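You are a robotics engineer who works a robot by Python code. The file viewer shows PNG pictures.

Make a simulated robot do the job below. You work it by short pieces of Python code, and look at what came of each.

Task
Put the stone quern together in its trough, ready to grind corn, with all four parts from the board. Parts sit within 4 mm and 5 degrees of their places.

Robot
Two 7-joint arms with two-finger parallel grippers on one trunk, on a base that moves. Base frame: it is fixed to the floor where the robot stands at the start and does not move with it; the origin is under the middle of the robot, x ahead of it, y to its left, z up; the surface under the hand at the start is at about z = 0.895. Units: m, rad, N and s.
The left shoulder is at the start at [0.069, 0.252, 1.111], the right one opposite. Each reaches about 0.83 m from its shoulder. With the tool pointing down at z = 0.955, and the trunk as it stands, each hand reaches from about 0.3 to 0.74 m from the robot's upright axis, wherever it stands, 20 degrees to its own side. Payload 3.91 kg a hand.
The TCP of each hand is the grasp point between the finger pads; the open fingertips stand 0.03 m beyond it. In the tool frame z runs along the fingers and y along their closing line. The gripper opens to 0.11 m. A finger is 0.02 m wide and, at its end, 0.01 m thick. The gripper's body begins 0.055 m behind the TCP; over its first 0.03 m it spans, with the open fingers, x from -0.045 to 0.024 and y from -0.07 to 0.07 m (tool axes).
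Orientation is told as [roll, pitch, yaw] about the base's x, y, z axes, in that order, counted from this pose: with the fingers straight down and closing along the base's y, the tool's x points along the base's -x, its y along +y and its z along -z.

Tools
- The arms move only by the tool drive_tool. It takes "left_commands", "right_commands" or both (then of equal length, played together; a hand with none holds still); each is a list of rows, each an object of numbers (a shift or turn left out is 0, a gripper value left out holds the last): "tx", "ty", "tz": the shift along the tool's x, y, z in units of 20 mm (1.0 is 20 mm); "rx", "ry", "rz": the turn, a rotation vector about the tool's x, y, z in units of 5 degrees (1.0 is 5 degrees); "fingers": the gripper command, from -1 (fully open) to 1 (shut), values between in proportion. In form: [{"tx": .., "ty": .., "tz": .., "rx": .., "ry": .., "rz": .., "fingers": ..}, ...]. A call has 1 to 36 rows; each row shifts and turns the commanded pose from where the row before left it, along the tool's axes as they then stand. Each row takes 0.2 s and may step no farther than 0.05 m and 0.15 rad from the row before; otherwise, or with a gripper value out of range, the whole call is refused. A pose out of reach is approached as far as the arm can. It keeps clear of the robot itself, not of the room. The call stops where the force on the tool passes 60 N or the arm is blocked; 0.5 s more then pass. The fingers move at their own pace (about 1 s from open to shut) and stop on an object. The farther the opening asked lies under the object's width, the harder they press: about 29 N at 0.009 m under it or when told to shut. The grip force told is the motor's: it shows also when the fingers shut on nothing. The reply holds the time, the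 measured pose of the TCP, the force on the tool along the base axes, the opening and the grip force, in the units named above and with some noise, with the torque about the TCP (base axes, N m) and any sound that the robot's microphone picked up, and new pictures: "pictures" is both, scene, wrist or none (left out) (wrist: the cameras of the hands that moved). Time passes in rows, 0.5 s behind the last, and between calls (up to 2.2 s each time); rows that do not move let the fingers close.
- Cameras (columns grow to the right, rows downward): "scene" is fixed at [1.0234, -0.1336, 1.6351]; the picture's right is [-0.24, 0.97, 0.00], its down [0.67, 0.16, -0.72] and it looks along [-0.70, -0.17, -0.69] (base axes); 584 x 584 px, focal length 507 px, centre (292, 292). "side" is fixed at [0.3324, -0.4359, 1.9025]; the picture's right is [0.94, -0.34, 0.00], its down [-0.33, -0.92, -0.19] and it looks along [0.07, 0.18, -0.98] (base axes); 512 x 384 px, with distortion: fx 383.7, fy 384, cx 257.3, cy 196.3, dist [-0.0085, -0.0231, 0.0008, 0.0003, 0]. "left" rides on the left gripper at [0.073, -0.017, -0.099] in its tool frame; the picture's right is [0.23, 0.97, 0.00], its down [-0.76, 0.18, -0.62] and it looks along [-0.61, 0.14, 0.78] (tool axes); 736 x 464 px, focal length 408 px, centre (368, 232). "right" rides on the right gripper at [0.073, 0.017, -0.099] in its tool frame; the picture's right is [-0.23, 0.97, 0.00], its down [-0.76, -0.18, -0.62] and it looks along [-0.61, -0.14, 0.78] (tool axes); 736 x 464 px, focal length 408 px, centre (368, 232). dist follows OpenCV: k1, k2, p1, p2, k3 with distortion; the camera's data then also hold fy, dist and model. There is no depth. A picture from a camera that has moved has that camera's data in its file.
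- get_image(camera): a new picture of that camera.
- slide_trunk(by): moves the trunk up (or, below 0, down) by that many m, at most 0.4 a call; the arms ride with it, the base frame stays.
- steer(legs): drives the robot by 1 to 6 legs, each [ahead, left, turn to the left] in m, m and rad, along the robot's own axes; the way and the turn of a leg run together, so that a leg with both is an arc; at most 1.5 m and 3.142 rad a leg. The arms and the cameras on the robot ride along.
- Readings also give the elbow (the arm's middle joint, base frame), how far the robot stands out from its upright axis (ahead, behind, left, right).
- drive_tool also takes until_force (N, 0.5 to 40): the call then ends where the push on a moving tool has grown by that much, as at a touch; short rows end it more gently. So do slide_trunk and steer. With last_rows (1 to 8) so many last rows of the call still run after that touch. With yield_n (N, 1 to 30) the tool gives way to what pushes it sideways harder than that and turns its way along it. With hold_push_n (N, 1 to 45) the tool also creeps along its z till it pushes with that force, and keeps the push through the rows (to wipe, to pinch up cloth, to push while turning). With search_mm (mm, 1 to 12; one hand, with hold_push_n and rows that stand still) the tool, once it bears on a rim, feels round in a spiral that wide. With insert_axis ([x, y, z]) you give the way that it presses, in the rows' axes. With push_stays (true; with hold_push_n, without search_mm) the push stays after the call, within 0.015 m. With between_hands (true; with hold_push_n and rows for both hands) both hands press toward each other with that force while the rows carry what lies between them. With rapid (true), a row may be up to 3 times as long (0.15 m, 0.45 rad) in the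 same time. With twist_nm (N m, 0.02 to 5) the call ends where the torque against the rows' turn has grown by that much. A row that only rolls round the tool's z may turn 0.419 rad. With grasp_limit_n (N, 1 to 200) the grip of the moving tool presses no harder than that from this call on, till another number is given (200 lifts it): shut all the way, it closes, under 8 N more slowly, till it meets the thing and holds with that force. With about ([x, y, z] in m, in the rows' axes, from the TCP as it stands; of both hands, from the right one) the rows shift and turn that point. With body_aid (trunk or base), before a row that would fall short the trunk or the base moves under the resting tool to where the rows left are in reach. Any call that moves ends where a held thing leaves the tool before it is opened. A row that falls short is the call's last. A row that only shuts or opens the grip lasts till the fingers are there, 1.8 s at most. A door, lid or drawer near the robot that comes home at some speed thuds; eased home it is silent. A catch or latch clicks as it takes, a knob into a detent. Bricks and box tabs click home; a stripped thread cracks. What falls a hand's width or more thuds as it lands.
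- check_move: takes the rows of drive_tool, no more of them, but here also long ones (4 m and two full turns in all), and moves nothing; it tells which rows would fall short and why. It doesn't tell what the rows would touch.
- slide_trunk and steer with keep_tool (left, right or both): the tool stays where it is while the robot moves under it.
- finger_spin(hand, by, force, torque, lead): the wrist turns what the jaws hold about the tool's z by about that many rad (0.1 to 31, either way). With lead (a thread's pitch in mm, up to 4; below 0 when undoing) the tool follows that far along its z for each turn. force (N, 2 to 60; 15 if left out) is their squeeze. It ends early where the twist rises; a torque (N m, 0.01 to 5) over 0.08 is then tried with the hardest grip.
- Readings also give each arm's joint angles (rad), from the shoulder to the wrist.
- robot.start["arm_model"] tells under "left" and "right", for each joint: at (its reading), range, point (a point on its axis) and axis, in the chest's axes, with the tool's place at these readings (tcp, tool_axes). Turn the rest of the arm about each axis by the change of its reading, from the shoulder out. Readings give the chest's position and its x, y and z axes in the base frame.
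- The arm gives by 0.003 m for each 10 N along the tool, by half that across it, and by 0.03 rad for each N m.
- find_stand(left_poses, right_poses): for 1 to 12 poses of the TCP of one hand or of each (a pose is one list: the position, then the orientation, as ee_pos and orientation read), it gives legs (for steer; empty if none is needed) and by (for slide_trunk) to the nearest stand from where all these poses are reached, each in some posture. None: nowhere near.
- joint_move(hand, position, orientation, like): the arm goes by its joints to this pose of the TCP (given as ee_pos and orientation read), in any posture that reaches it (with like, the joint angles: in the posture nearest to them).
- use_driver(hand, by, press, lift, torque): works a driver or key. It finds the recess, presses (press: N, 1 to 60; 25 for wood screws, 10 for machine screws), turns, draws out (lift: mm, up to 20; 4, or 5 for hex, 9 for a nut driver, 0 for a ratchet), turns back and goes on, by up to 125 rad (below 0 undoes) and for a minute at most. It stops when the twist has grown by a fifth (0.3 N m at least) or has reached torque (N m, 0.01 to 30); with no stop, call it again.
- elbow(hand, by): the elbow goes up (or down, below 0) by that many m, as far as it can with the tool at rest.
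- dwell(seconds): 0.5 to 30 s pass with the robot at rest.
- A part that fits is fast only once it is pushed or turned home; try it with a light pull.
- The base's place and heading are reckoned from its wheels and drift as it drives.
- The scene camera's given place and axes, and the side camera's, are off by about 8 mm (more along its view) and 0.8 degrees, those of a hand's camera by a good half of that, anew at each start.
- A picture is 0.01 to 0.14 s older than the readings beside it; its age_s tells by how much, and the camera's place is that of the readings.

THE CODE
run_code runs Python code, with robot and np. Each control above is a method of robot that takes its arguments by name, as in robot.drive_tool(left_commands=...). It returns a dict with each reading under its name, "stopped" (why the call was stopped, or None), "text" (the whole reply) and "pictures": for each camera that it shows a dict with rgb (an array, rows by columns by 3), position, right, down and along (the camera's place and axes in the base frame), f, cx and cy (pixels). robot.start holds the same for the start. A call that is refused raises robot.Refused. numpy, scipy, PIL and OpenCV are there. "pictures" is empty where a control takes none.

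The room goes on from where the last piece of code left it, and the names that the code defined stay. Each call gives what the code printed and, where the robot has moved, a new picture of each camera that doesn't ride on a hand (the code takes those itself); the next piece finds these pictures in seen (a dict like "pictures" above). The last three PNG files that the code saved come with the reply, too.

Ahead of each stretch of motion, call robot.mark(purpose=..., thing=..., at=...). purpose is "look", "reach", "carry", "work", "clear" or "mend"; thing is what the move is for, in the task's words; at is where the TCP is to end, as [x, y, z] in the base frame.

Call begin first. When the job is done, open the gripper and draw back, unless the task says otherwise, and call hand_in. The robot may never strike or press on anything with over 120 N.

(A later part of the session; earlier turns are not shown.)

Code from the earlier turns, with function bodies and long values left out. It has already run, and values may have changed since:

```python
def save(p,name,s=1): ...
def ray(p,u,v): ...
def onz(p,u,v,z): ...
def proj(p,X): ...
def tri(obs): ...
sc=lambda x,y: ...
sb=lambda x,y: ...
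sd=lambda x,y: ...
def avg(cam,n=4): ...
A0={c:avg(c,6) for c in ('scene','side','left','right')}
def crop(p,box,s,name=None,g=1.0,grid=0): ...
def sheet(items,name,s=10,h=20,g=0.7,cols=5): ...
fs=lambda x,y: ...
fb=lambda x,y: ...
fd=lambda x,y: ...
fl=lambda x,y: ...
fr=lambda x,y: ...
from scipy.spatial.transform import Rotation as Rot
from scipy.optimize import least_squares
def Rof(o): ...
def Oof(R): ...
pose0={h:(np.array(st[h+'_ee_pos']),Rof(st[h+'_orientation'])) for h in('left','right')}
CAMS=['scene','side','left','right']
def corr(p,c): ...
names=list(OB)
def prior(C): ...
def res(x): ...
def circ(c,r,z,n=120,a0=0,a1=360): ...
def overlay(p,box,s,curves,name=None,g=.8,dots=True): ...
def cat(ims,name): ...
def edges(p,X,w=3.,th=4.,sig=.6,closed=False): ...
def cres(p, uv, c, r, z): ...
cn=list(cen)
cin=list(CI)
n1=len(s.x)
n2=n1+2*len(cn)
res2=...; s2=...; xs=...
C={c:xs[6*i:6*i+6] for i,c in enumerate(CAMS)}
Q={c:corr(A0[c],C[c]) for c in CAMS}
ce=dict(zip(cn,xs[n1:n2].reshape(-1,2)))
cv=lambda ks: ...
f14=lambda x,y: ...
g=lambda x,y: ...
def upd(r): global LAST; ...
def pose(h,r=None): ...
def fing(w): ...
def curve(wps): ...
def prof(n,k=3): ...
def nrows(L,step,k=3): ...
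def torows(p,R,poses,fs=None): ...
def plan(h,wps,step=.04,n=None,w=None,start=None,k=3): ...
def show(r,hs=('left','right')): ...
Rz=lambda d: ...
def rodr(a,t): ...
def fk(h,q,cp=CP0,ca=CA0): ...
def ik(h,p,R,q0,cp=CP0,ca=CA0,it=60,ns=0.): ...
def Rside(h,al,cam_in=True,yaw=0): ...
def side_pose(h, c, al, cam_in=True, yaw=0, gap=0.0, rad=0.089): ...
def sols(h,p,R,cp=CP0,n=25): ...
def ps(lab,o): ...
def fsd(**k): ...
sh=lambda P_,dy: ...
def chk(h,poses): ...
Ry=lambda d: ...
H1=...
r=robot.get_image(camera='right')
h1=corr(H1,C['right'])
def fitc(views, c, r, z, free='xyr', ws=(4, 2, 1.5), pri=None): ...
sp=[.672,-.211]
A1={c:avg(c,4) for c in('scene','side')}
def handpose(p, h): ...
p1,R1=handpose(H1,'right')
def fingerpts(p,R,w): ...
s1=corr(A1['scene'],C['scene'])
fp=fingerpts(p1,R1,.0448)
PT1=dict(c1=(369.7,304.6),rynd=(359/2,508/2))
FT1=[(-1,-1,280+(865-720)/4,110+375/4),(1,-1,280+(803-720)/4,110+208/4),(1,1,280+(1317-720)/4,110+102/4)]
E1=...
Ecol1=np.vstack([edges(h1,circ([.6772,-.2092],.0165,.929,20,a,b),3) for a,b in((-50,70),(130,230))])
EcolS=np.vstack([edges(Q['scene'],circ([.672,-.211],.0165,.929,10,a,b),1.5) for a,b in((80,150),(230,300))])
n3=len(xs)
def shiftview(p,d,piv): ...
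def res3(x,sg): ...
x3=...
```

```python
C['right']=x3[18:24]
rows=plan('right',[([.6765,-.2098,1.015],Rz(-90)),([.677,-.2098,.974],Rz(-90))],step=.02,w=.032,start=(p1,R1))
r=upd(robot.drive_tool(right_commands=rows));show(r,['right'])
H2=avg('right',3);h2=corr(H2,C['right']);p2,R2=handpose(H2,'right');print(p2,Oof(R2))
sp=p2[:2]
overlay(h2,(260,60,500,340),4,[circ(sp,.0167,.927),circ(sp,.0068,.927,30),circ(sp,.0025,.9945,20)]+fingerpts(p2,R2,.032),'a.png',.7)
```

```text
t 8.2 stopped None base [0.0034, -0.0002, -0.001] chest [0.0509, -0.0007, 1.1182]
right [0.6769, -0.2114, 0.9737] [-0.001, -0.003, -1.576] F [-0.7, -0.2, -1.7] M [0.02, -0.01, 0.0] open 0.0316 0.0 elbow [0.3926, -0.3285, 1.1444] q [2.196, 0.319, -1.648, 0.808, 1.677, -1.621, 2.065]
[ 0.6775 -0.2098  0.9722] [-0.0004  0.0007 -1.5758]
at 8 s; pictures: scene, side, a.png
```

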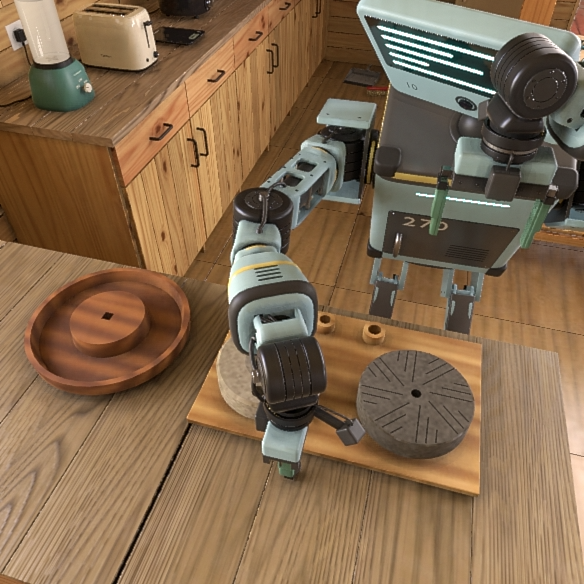

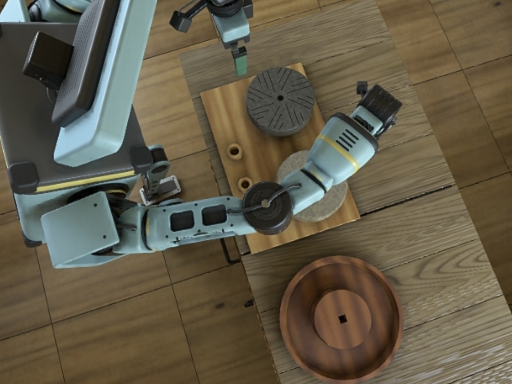

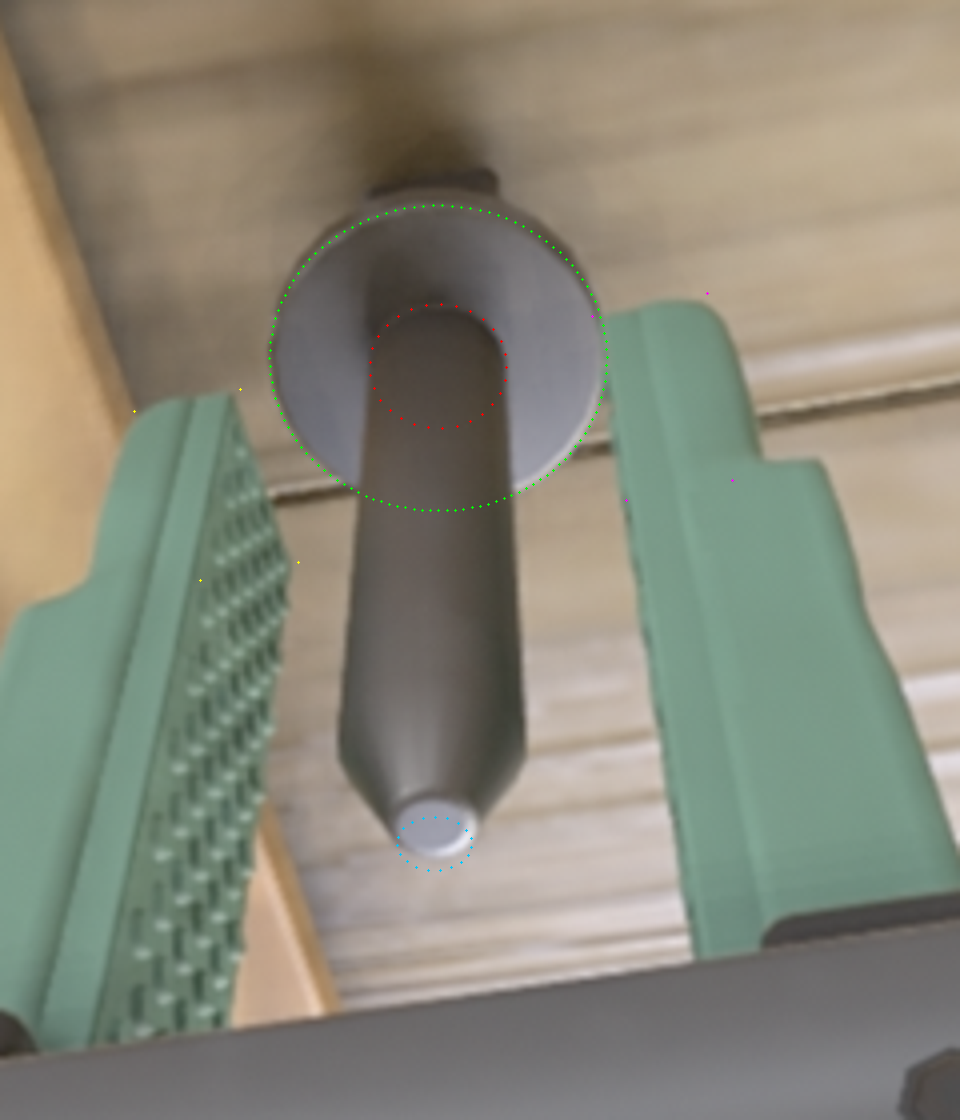

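```python
fa,fb_=onz(h2,260+366/4,60+187/4,.8935),onz(h2,260+496/4,60+165/4,.8935);print('foot edge',fa,fb_,np.degrees(np.arctan2(*(fb_-fa)[1::-1])))
r=upd(robot.drive_tool(right_commands=[dict(fingers=1.)]));show(r,['right'])
robot.mark(purpose='carry',thing='spindle',at=[.481,-.607,.997])
rows=plan('right',[([.6775,-.2098,1.0],Rz(-90)),([.665,-.245,1.065],Rz(-90)),([.59,-.42,1.085],Rz(-90)),([.50,-.575,1.065],Rz(-90)),([.481,-.607,1.042],Rz(-90))],step=.04,start=(p2,R2))
ck=robot.check_move(right_commands=rows)['text'];print(len(rows),ck)
if 'every row' in ck and .009<r['right_opening']<.016:
    r=upd(robot.drive_tool(right_commands=rows));show(r,['right'])
    H3=avg('right',6);h3=corr(H3,C['right']);p3,R3=handpose(H3,'right');print(p3,Oof(R3));save(H3,'a.png',2)
```

```text
foot edge [ 0.6706 -0.2028  0.8935] [ 0.6855 -0.2037  0.8935] -3.220076647467148
t 8.7 stopped None base [0.0034, -0.0002, -0.001] chest [0.0509, -0.0007, 1.1182]
right [0.6768, -0.2113, 0.9737] [-0.001, -0.003, -1.576] F [0.2, -0.2, -0.3] M [-0.01, 0.0, 0.02] open 0.0133 28.5 elbow [0.3926, -0.3285, 1.1444] q [2.196, 0.319, -1.648, 0.808, 1.677, -1.621, 2.065]
16 every row is in reach
t 12.4 stopped None base [0.0034, -0.0002, -0.001] chest [0.0511, 0.0009, 1.1181]
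right [0.4808, -0.6086, 1.041] [-0.003, -0.001, -1.57] F [0.2, 0.1, -1.4] M [0.03, -0.01, -0.02] open 0.0133 28.8 elbow [0.1885, -0.5612, 1.1496] q [2.429, 1.276, -1.651, 1.225, 1.578, -1.848, 1.515]
[ 0.4815 -0.6065  1.0416] [-0.0005  0.0015 -1.5676]
at 12 s; pictures: scene, side, a.png
```

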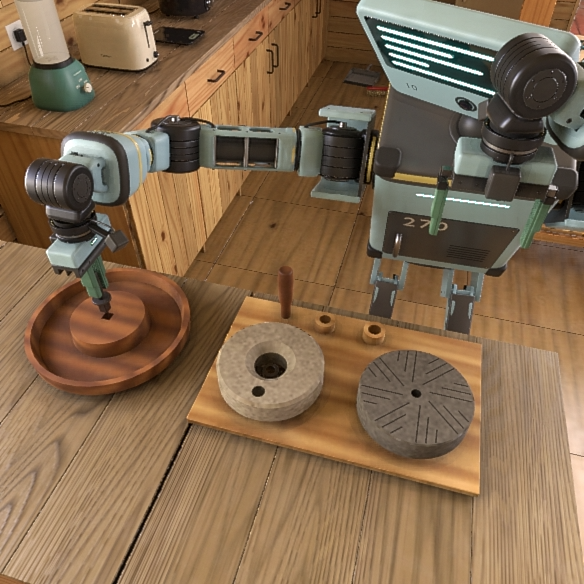

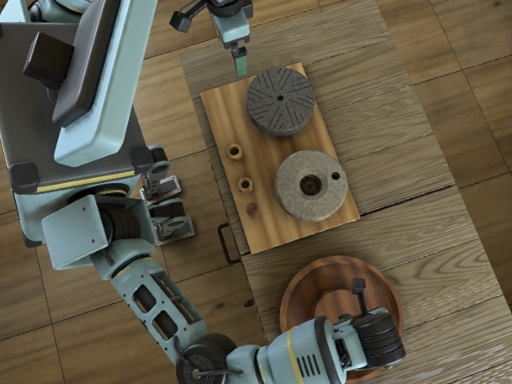

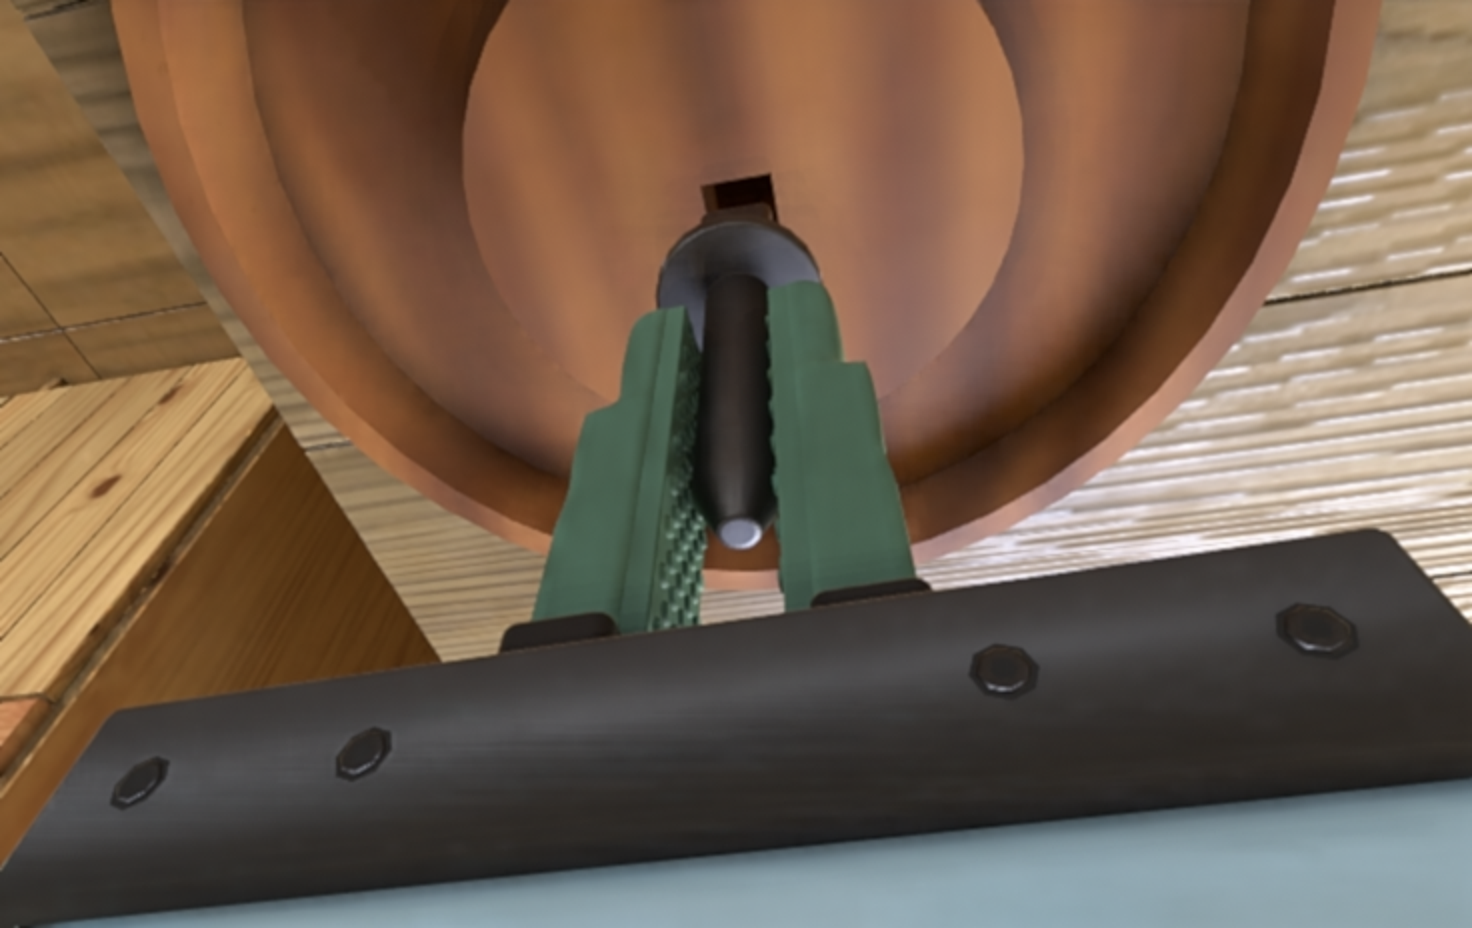

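```python
print('boss fixed z',fitc([(h3,[(-35,45),(130,220)])],[.481,-.607],.0675,.948,'xyr',ws=(10,4,2)))
print('boss fixed r',fitc([(h3,[(-35,45),(130,220)])],[.481,-.607],.0675,.948,'xyz',ws=(10,4,2)))
crop(h3,(335,75,405,135),16,'a.png',.55)
s3_=corr(avg('scene',4),C['scene']);crop(s3_,(85,280,130,330),20,'b.png',.7)
print('tip',onz(h3,740/2,532/2,p3[2]+.0215)-p3)
```

```text
boss fixed z (array([ 0.4819, -0.6072,  0.0673,  0.948 ]), 0.12, 28)
boss fixed r (array([ 0.4819, -0.6074,  0.0675,  0.9473]), 0.12, 28)
tip [0.0006 0.001  0.0215]
at 12 s; pictures: a.png, b.png
```

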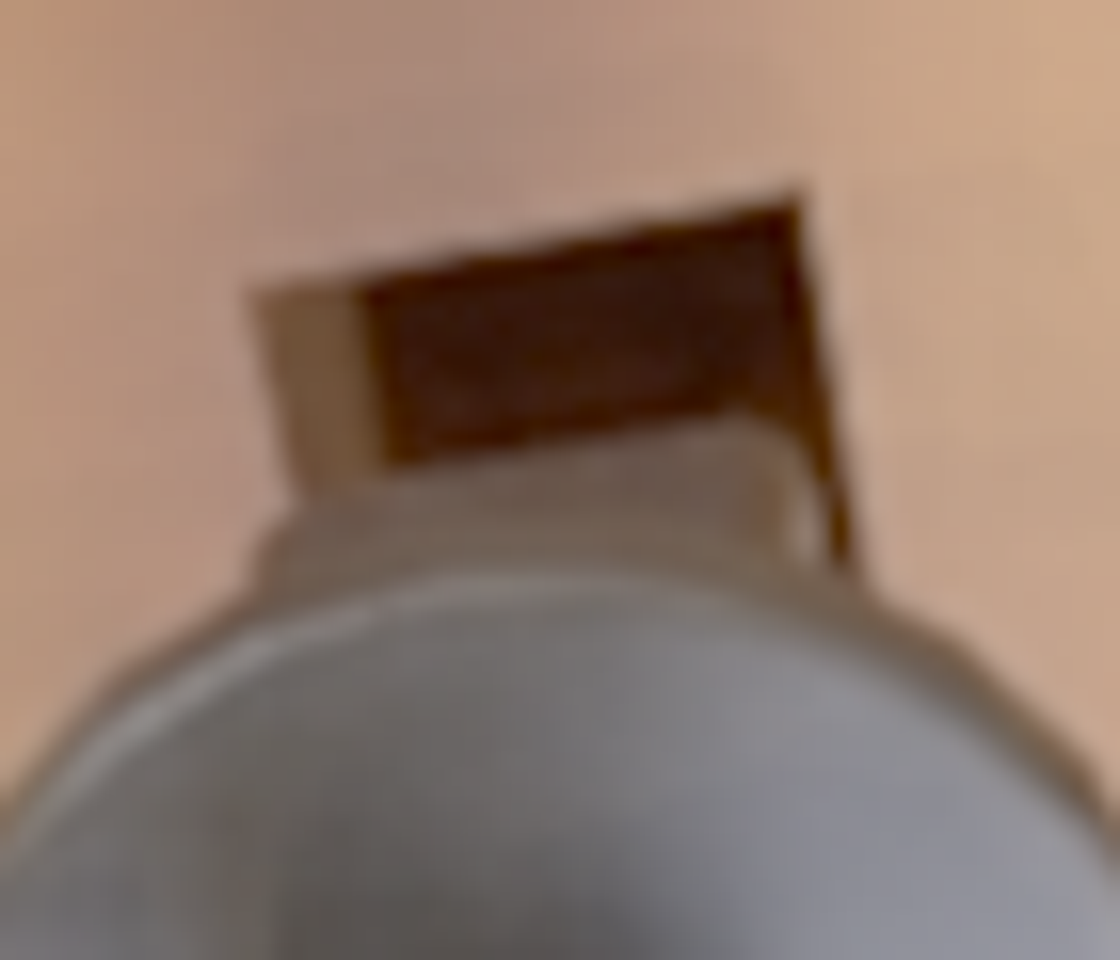

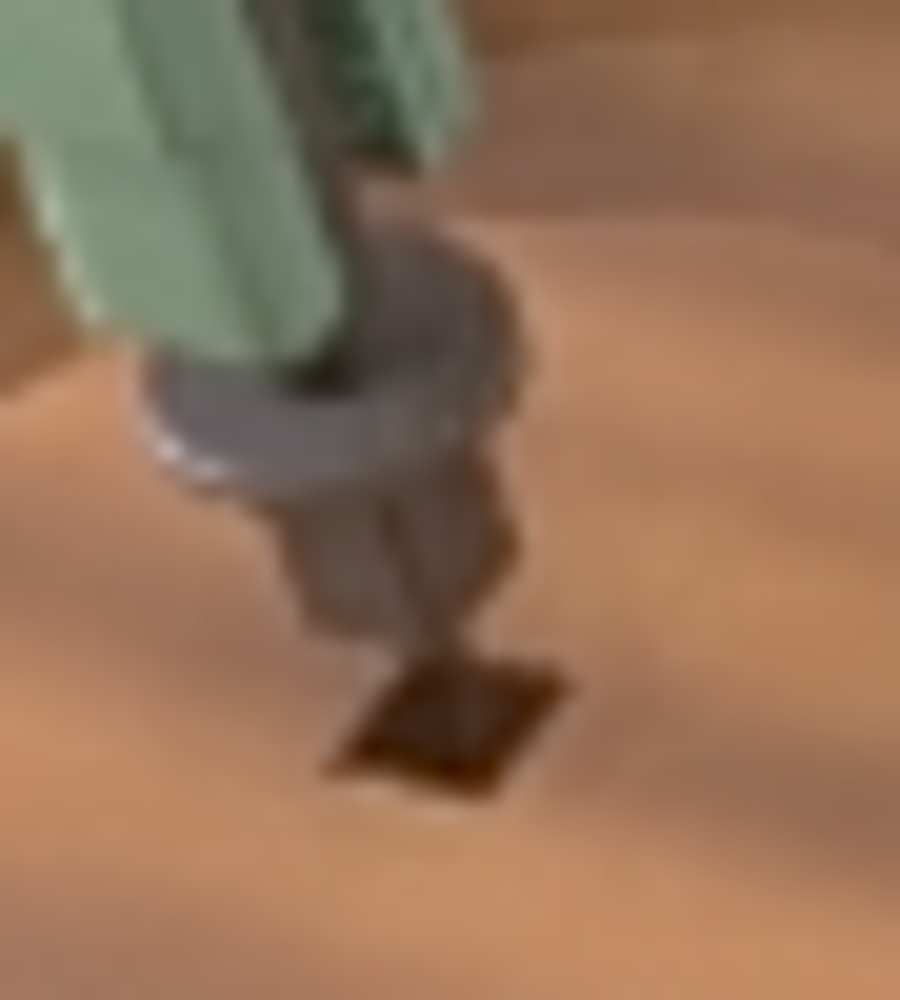

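```python
g=lambda x,y:(335+x/16,75+y/16)
a,b=onz(h3,*g(243,290),.9475),onz(h3,*g(805,185),.9475);e=b-a
print('socket edge',a,b,np.linalg.norm(e),np.degrees(np.arctan2(e[1],e[0])),'centre',(a+b)/2-[0,np.linalg.norm(e)/2,0])
for dz in(.079,.076,.074):
    a,b=onz(h3,*g(300,492),p3[2]-dz),onz(h3,*g(750,415),p3[2]-dz);e=b-a
    c,d=onz(h3,*g(258,560),p3[2]-dz+.004),onz(h3,*g(812,470),p3[2]-dz+.004)
    print(dz,'foot edge',a,b,np.linalg.norm(e),np.degrees(np.arctan2(e[1],e[0])),'shoulder',c,d)
print('collar',fitc([(h3,[(10,60),(120,185)])],p3[:2],.0167,p3[2]-.0452,'xy',ws=(4,2)),p3)
sqr=lambda c,w,z,y=0:np.array([np.r_[np.array(c)+Rot.from_euler('z',y,degrees=True).apply([sx*w/2,sy*w/2,0])[:2],z] for sx,sy in[(t,u) for t in np.linspace(-1,1,9) for u in(-1,1)]+[(u,t) for t in np.linspace(-1,1,9) for u in(-1,1)]])
overlay(s3_,(85,280,130,330),20,[sqr([.479,-.6061],.0172,.9487),sqr([.479,-.6061],.0155,.967),circ([.479,-.6061],.0167,.9975)],'b.png',.7)
```

```text
socket edge [ 0.4735 -0.5986  0.9475] [ 0.4906 -0.5992  0.9475] 0.01713080907749055 -1.990903644851849 centre [ 0.4821 -0.6074  0.9475]
0.079 foot edge [ 0.4756 -0.5994  0.9626] [ 0.4885 -0.6     0.9626] 0.012895701219250343 -2.649268280233997 shoulder [ 0.4745 -0.5995  0.9666] [ 0.4901 -0.6003  0.9666]
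0.076 foot edge [ 0.476  -0.5983  0.9656] [ 0.4887 -0.5988  0.9656] 0.012680672496944026 -2.6492682802344616 shoulder [ 0.4749 -0.5984  0.9696] [ 0.4902 -0.5992  0.9696]
0.074 foot edge [ 0.4763 -0.5975  0.9676] [ 0.4888 -0.5981  0.9676] 0.01253732001540653 -2.6492682802340926 shoulder [ 0.4752 -0.5976  0.9716] [ 0.4903 -0.5984  0.9716]
collar (array([ 0.482 , -0.6053,  0.0167,  0.9964]), 0.36, 20) [ 0.4815 -0.6065  1.0416]
at 12 s; pictures: b.png
```

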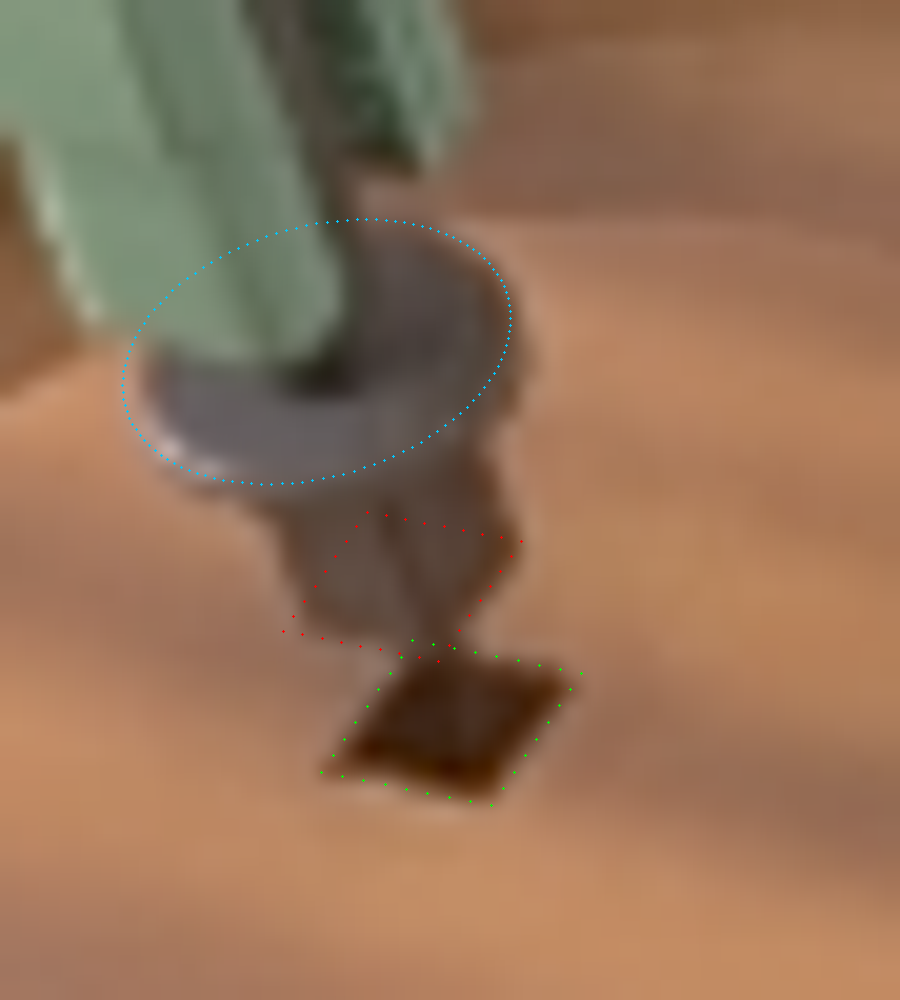

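```python
Rt=Rot.from_euler('z',.5,degrees=True).as_matrix()@R3
rows=plan('right',[(p3+[0,-.0017,-.008],Rt),(p3+[0,-.0017,-.05],Rt)],step=.005,start=(p3,R3),k=1.2)
r=upd(robot.drive_tool(right_commands=rows,until_force=7));show(r,['right']);print(r['text'][:300])
H4=avg('right',3);p4,R4=handpose(H4,'right');print(p4,Oof(R4));crop(H4,(280,60,460,300),5,'a.png',.7)
crop(avg('scene',3),(70,270,150,350),10,'b.png',.7)
```

```text
t 14.8 stopped None base [0.0034, -0.0002, -0.001] chest [0.0511, 0.0005, 1.12]
right [0.4814, -0.6093, 0.9983] [0.001, -0.003, -1.561] F [1.0, -0.3, 4.7] M [-0.03, 0.04, 0.0] open 0.0133 28.7 elbow [0.177, -0.5661, 1.1369] q [2.349, 1.314, -1.693, 1.272, 1.593, -1.726, 1.517]
t: 14.8
left_ee_pos: [0.4325, -0.0059, 1.2406]
left_orientation: [-0.001, -0.002, 0.001]
left_wrist_force: [0.2, -0.3, -0.7]
left_moment: [0.02, 0.01, -0.01]
left_opening: 0.1101
left_grasp_force: 0.1
left_joint angles: [2.723, 0.126, -1.461, 1.293, -0.976, 1.895, -1.836]
left_elbow: [0.3355, 0.2655
[ 0.481  -0.6083  0.9957] [ 0.003   0.0006 -1.5587]
at 15 s; pictures: scene, side, a.png, b.png
```

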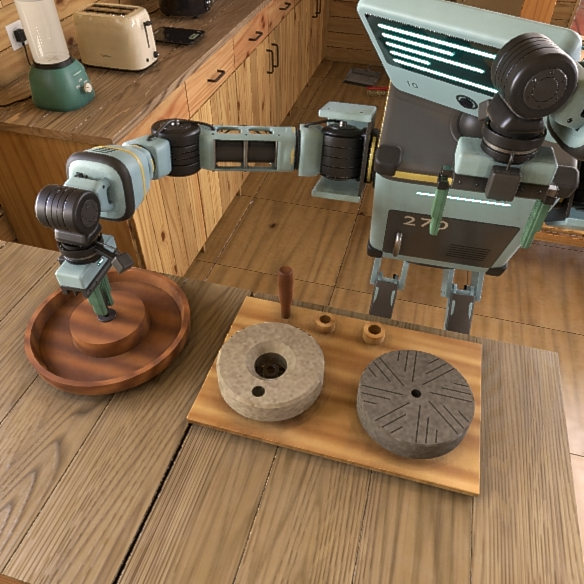

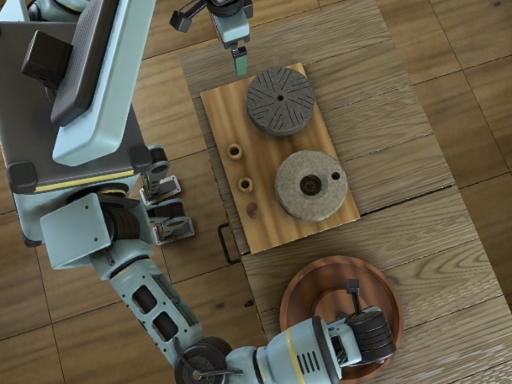

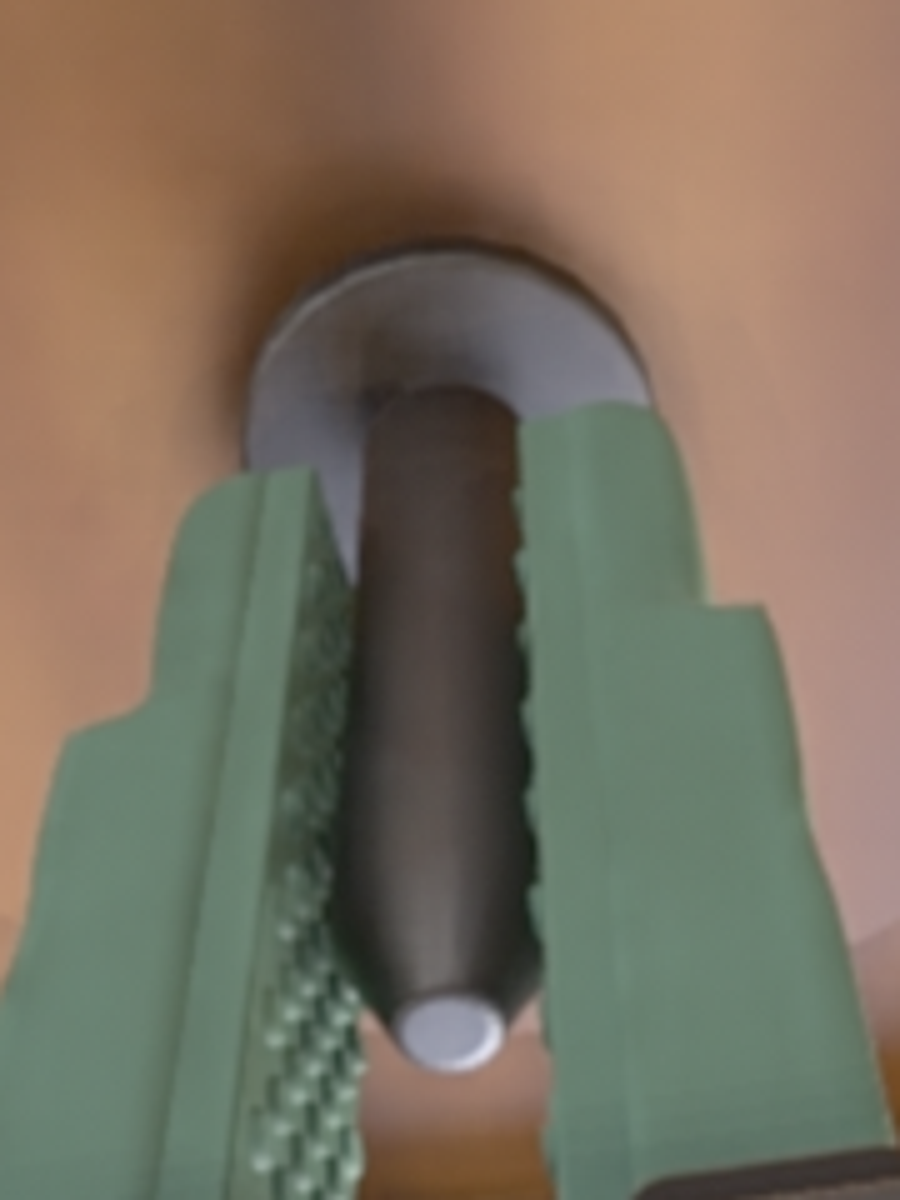

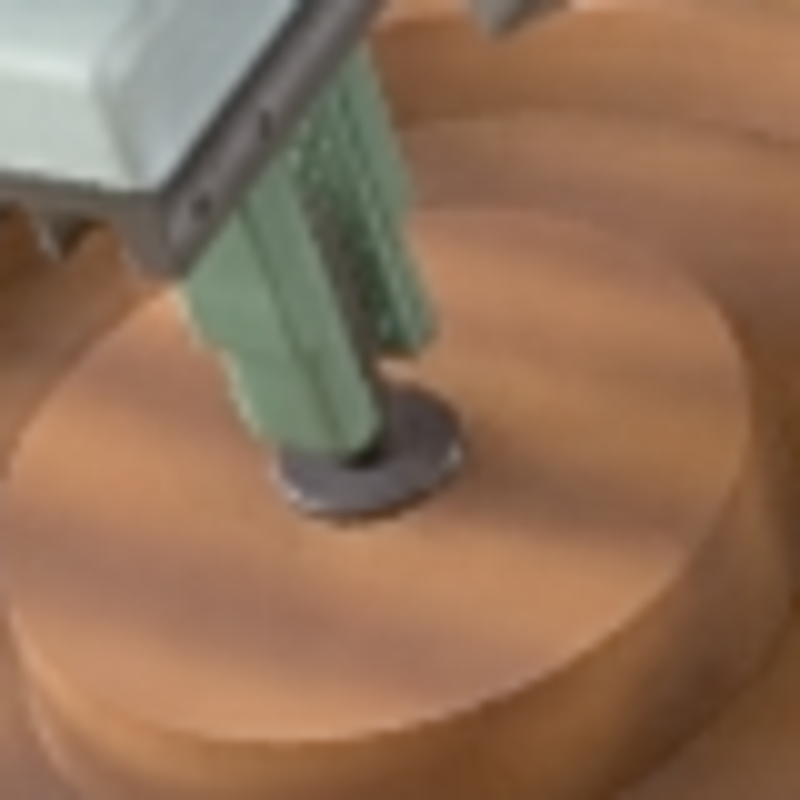

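```python
robot.mark(purpose='clear',thing='spindle',at=[.484,-.60,1.06])
rows=[dict(fingers=fing(.035))]+plan('right',[(p4+[0,0,.035],R4),([.484,-.60,1.062],R4)],step=.03,start=(p4,R4),w=.11,k=1.5)
r=upd(robot.drive_tool(right_commands=rows));show(r,['right'])
AL=55
def plan2(wl,wr,step=.04,w=None,sl=None,sr=None,k=3,n=None):
    n=n or max(len(plan('left',wl,step,start=sl,k=k)),len(plan('right',wr,step,start=sr,k=k)))
    return dict(left_commands=plan('left',wl,n=n,w=w,start=sl,k=k),right_commands=plan('right',wr,n=n,w=w,start=sr,k=k))
bedc=np.array([.536,-.042])
hl=side_pose('left',[*bedc,1.0],AL,gap=.012);hr=side_pose('right',[*bedc,1.0],AL,gap=.012)
ml=side_pose('left',[*bedc,1.07],AL+8,gap=.025)
cm=plan2([ml,hl],[([.505,-.46,1.09],Rside('right',75)),([.53,-.25,1.08],Rside('right',60)),hr],w=.11)
ck=robot.check_move(**cm)['text'];print(len(cm['left_commands']),ck,hl[0],hr[0])
```

```text
t 16.8 stopped None base [0.0034, -0.0002, -0.001] chest [0.0514, 0.0003, 1.1199]
right [0.4837, -0.6022, 1.0617] [0.001, -0.003, -1.563] F [0.1, 0.0, -0.3] M [0.02, 0.02, 0.01] open 0.1099 0.1 elbow [0.1933, -0.5584, 1.1578] q [2.433, 1.257, -1.616, 1.216, 1.571, -1.883, 1.518]
18 every row is in reach [0.536  0.065  1.0191] [ 0.536  -0.149   1.0191]
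at 17 s; pictures: scene, side
```

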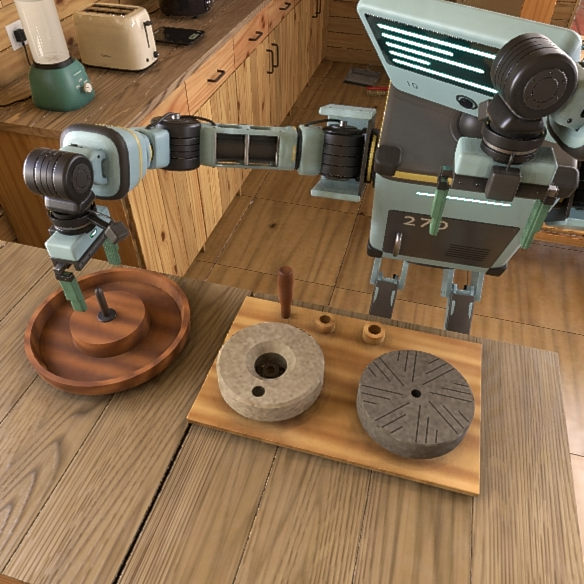

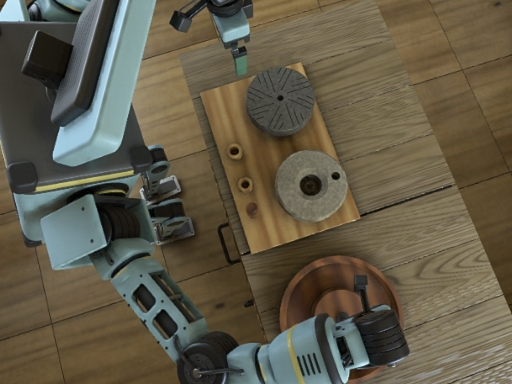

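```python
robot.mark(purpose='reach',thing='bed stone',at=side_pose('right',[*bedc,.954],AL)[0].tolist())
r=upd(robot.drive_tool(**cm));show(r)
B1={c:avg(c,4) for c in CAMS}
save(B1['left'],'a.png',1.5);save(B1['right'],'b.png',1.5);save(B1['scene'],'c.png',2)
```

```text
t 21.0 stopped None base [0.0034, -0.0002, -0.001] chest [0.0512, -0.0006, 1.1226]
left [0.5351, 0.0667, 1.0194] [-0.002, 0.613, 1.573] F [0.5, 0.0, -0.9] M [-0.01, 0.0, 0.02] open 0.1101 0.1 elbow [0.3466, 0.4234, 1.1822] q [2.34, 0.621, -1.759, 1.662, -0.997, 1.011, -0.665]
right [0.5376, -0.1482, 1.0191] [-0.002, 0.608, -1.569] F [0.4, -0.4, -0.7] M [0.01, -0.03, 0.0] open 0.1099 0.1 elbow [0.3197, -0.4719, 1.1411] q [2.187, 0.808, -1.545, 1.681, 2.063, -1.208, 2.391]
at 21 s; pictures: scene, side, a.png, b.png, c.png
```

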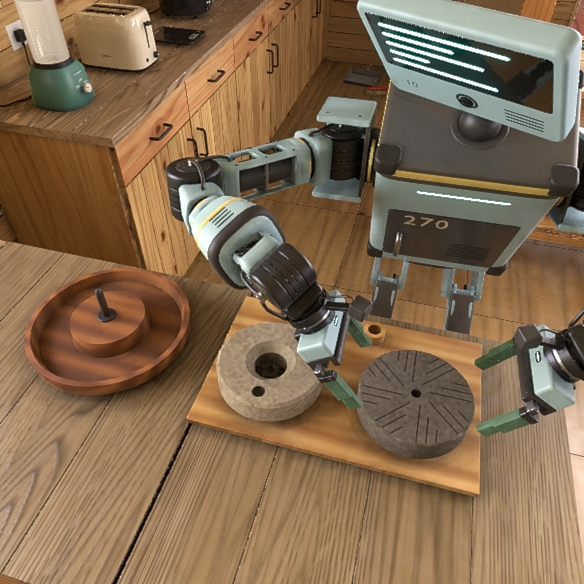

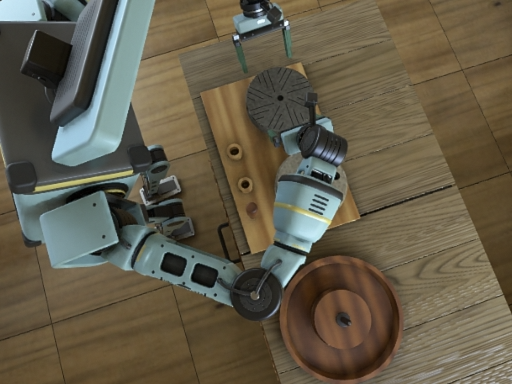

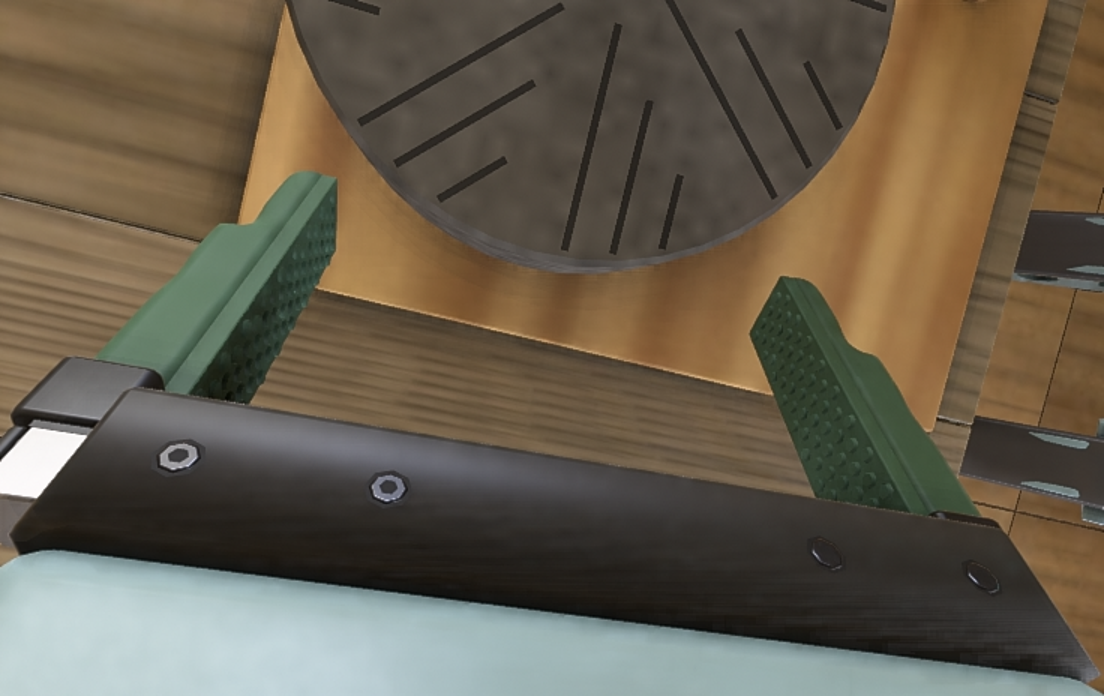

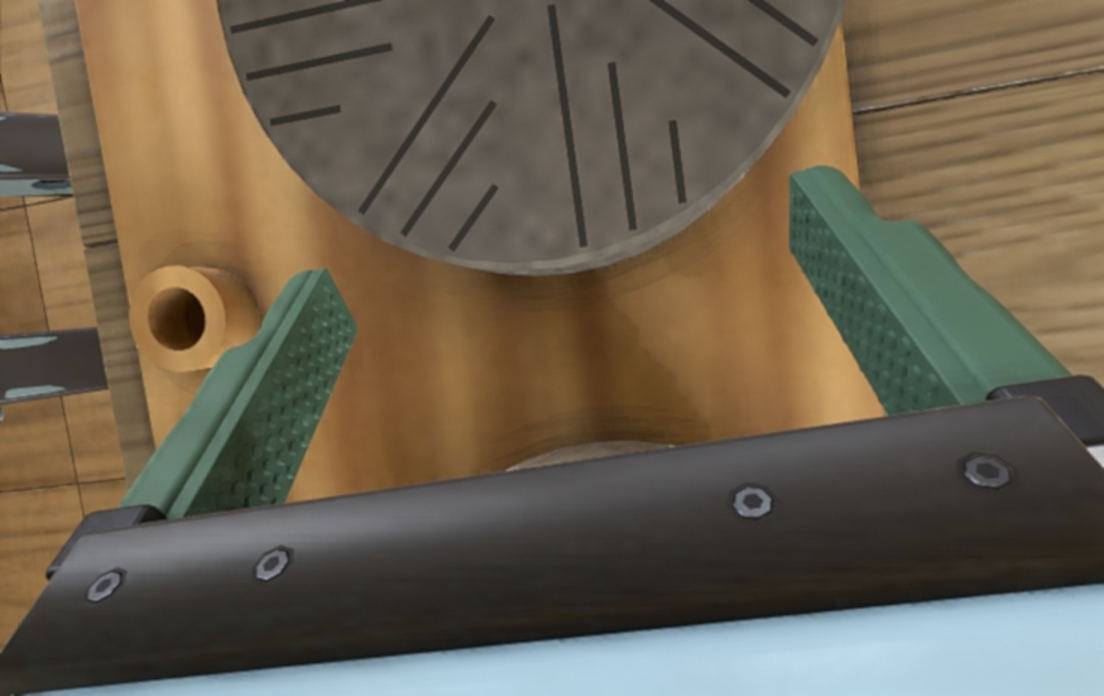

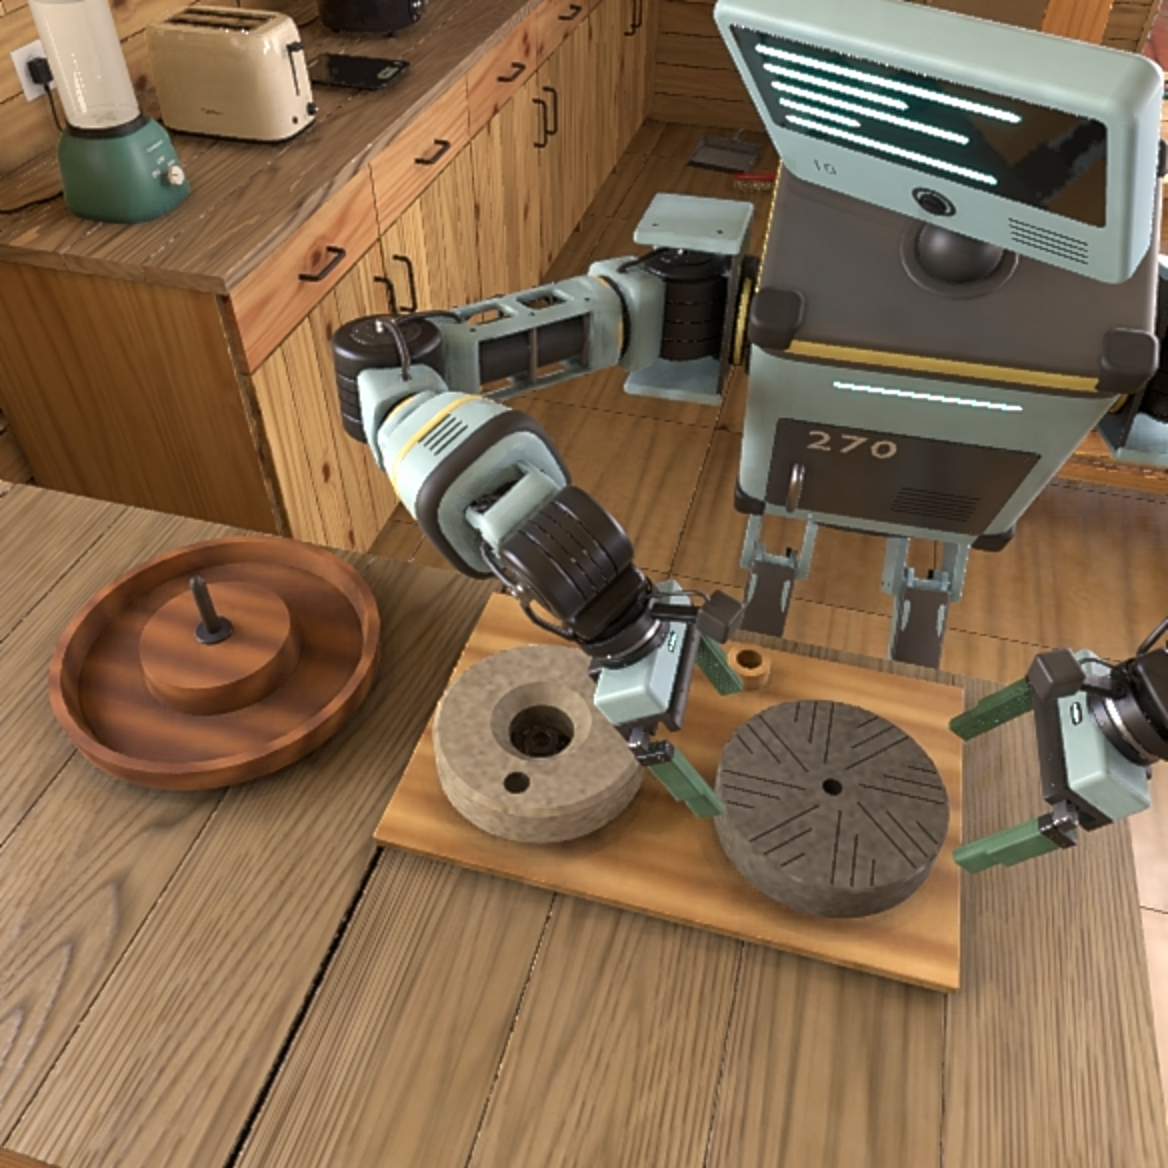

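```python
bl,br=corr(B1['left'],C['left']),corr(B1['right'],C['right'])
print('L',fitc([(bl,[(20,60),(125,165)])],bedc,.0886,.9745,'xy',ws=(10,4,2)),fitc([(bl,[(20,60),(125,165)])],bedc,.0886,.9745,'xyz',ws=(10,4,2)))
print('R',fitc([(br,[(195,240),(300,340)])],bedc,.0886,.9745,'xy',ws=(10,4,2)),fitc([(br,[(195,240),(300,340)])],bedc,.0886,.9745,'xyz',ws=(10,4,2)))
print('L corners',onz(bl,933/1.5,433/1.5,.909),'R ring2',onz(br,177/1.5,318/1.5,.932))
PL,PR=handpose(B1['left'],'left'),handpose(B1['right'],'right');print(PL[0],Oof(PL[1]),PR[0],Oof(PR[1]))
S1=corr(B1['scene'],C['scene']);D1=corr(B1['side'],C['side'])
overlay(S1,(310,290,560,450),6,fingerpts(*PL,.11)+fingerpts(*PR,.11),'a.png')
crop(A1['side'],(120,150,270,290),7,'b.png',.7)
print('handle',tri([(D1,241,260),(Q['right'],167/2,97/2)]),[onz(D1,229,264,z) for z in(.8,.85)],'knee',[onz(D1,194,228,z) for z in(.2,.4,.6)])
print('spindle',fitc([(S1,[(-60,130)]),(D1,[(130,330)])],[.479,-.606],.0167,.952,'xyz'))
```

```text
L (array([ 0.5378, -0.0409,  0.0886,  0.9745]), 0.46, 15) (array([ 0.5375, -0.0406,  0.0886,  0.9726]), 0.13, 14)
R (array([ 0.5378, -0.0417,  0.0886,  0.9745]), 0.78, 15) (array([ 0.5376, -0.0422,  0.0886,  0.9721]), 0.25, 16)
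L corners [0.3503 0.0796 0.909 ] R ring2 [ 0.3828 -0.1198  0.932 ]
[0.5355 0.0667 1.0187] [-0.0016  0.6122  1.5722] [ 0.5359 -0.1469  1.0179] [-0.0002  0.6094 -1.5661]
handle (array([ 0.27  , -0.4138,  1.2521]), [0.0409, 0.0409]) [array([ 0.2583, -0.385 ,  0.8   ]), array([ 0.2618, -0.3873,  0.85  ])] knee [array([ 0.1234, -0.1554,  0.2   ]), array([ 0.1482, -0.1884,  0.4   ]), array([ 0.1729, -0.2213,  0.6   ])]
spindle (array([ 0.4776, -0.6061,  0.0167,  0.9484]), 0.16, 73)
at 21 s; pictures: a.png, b.png
```

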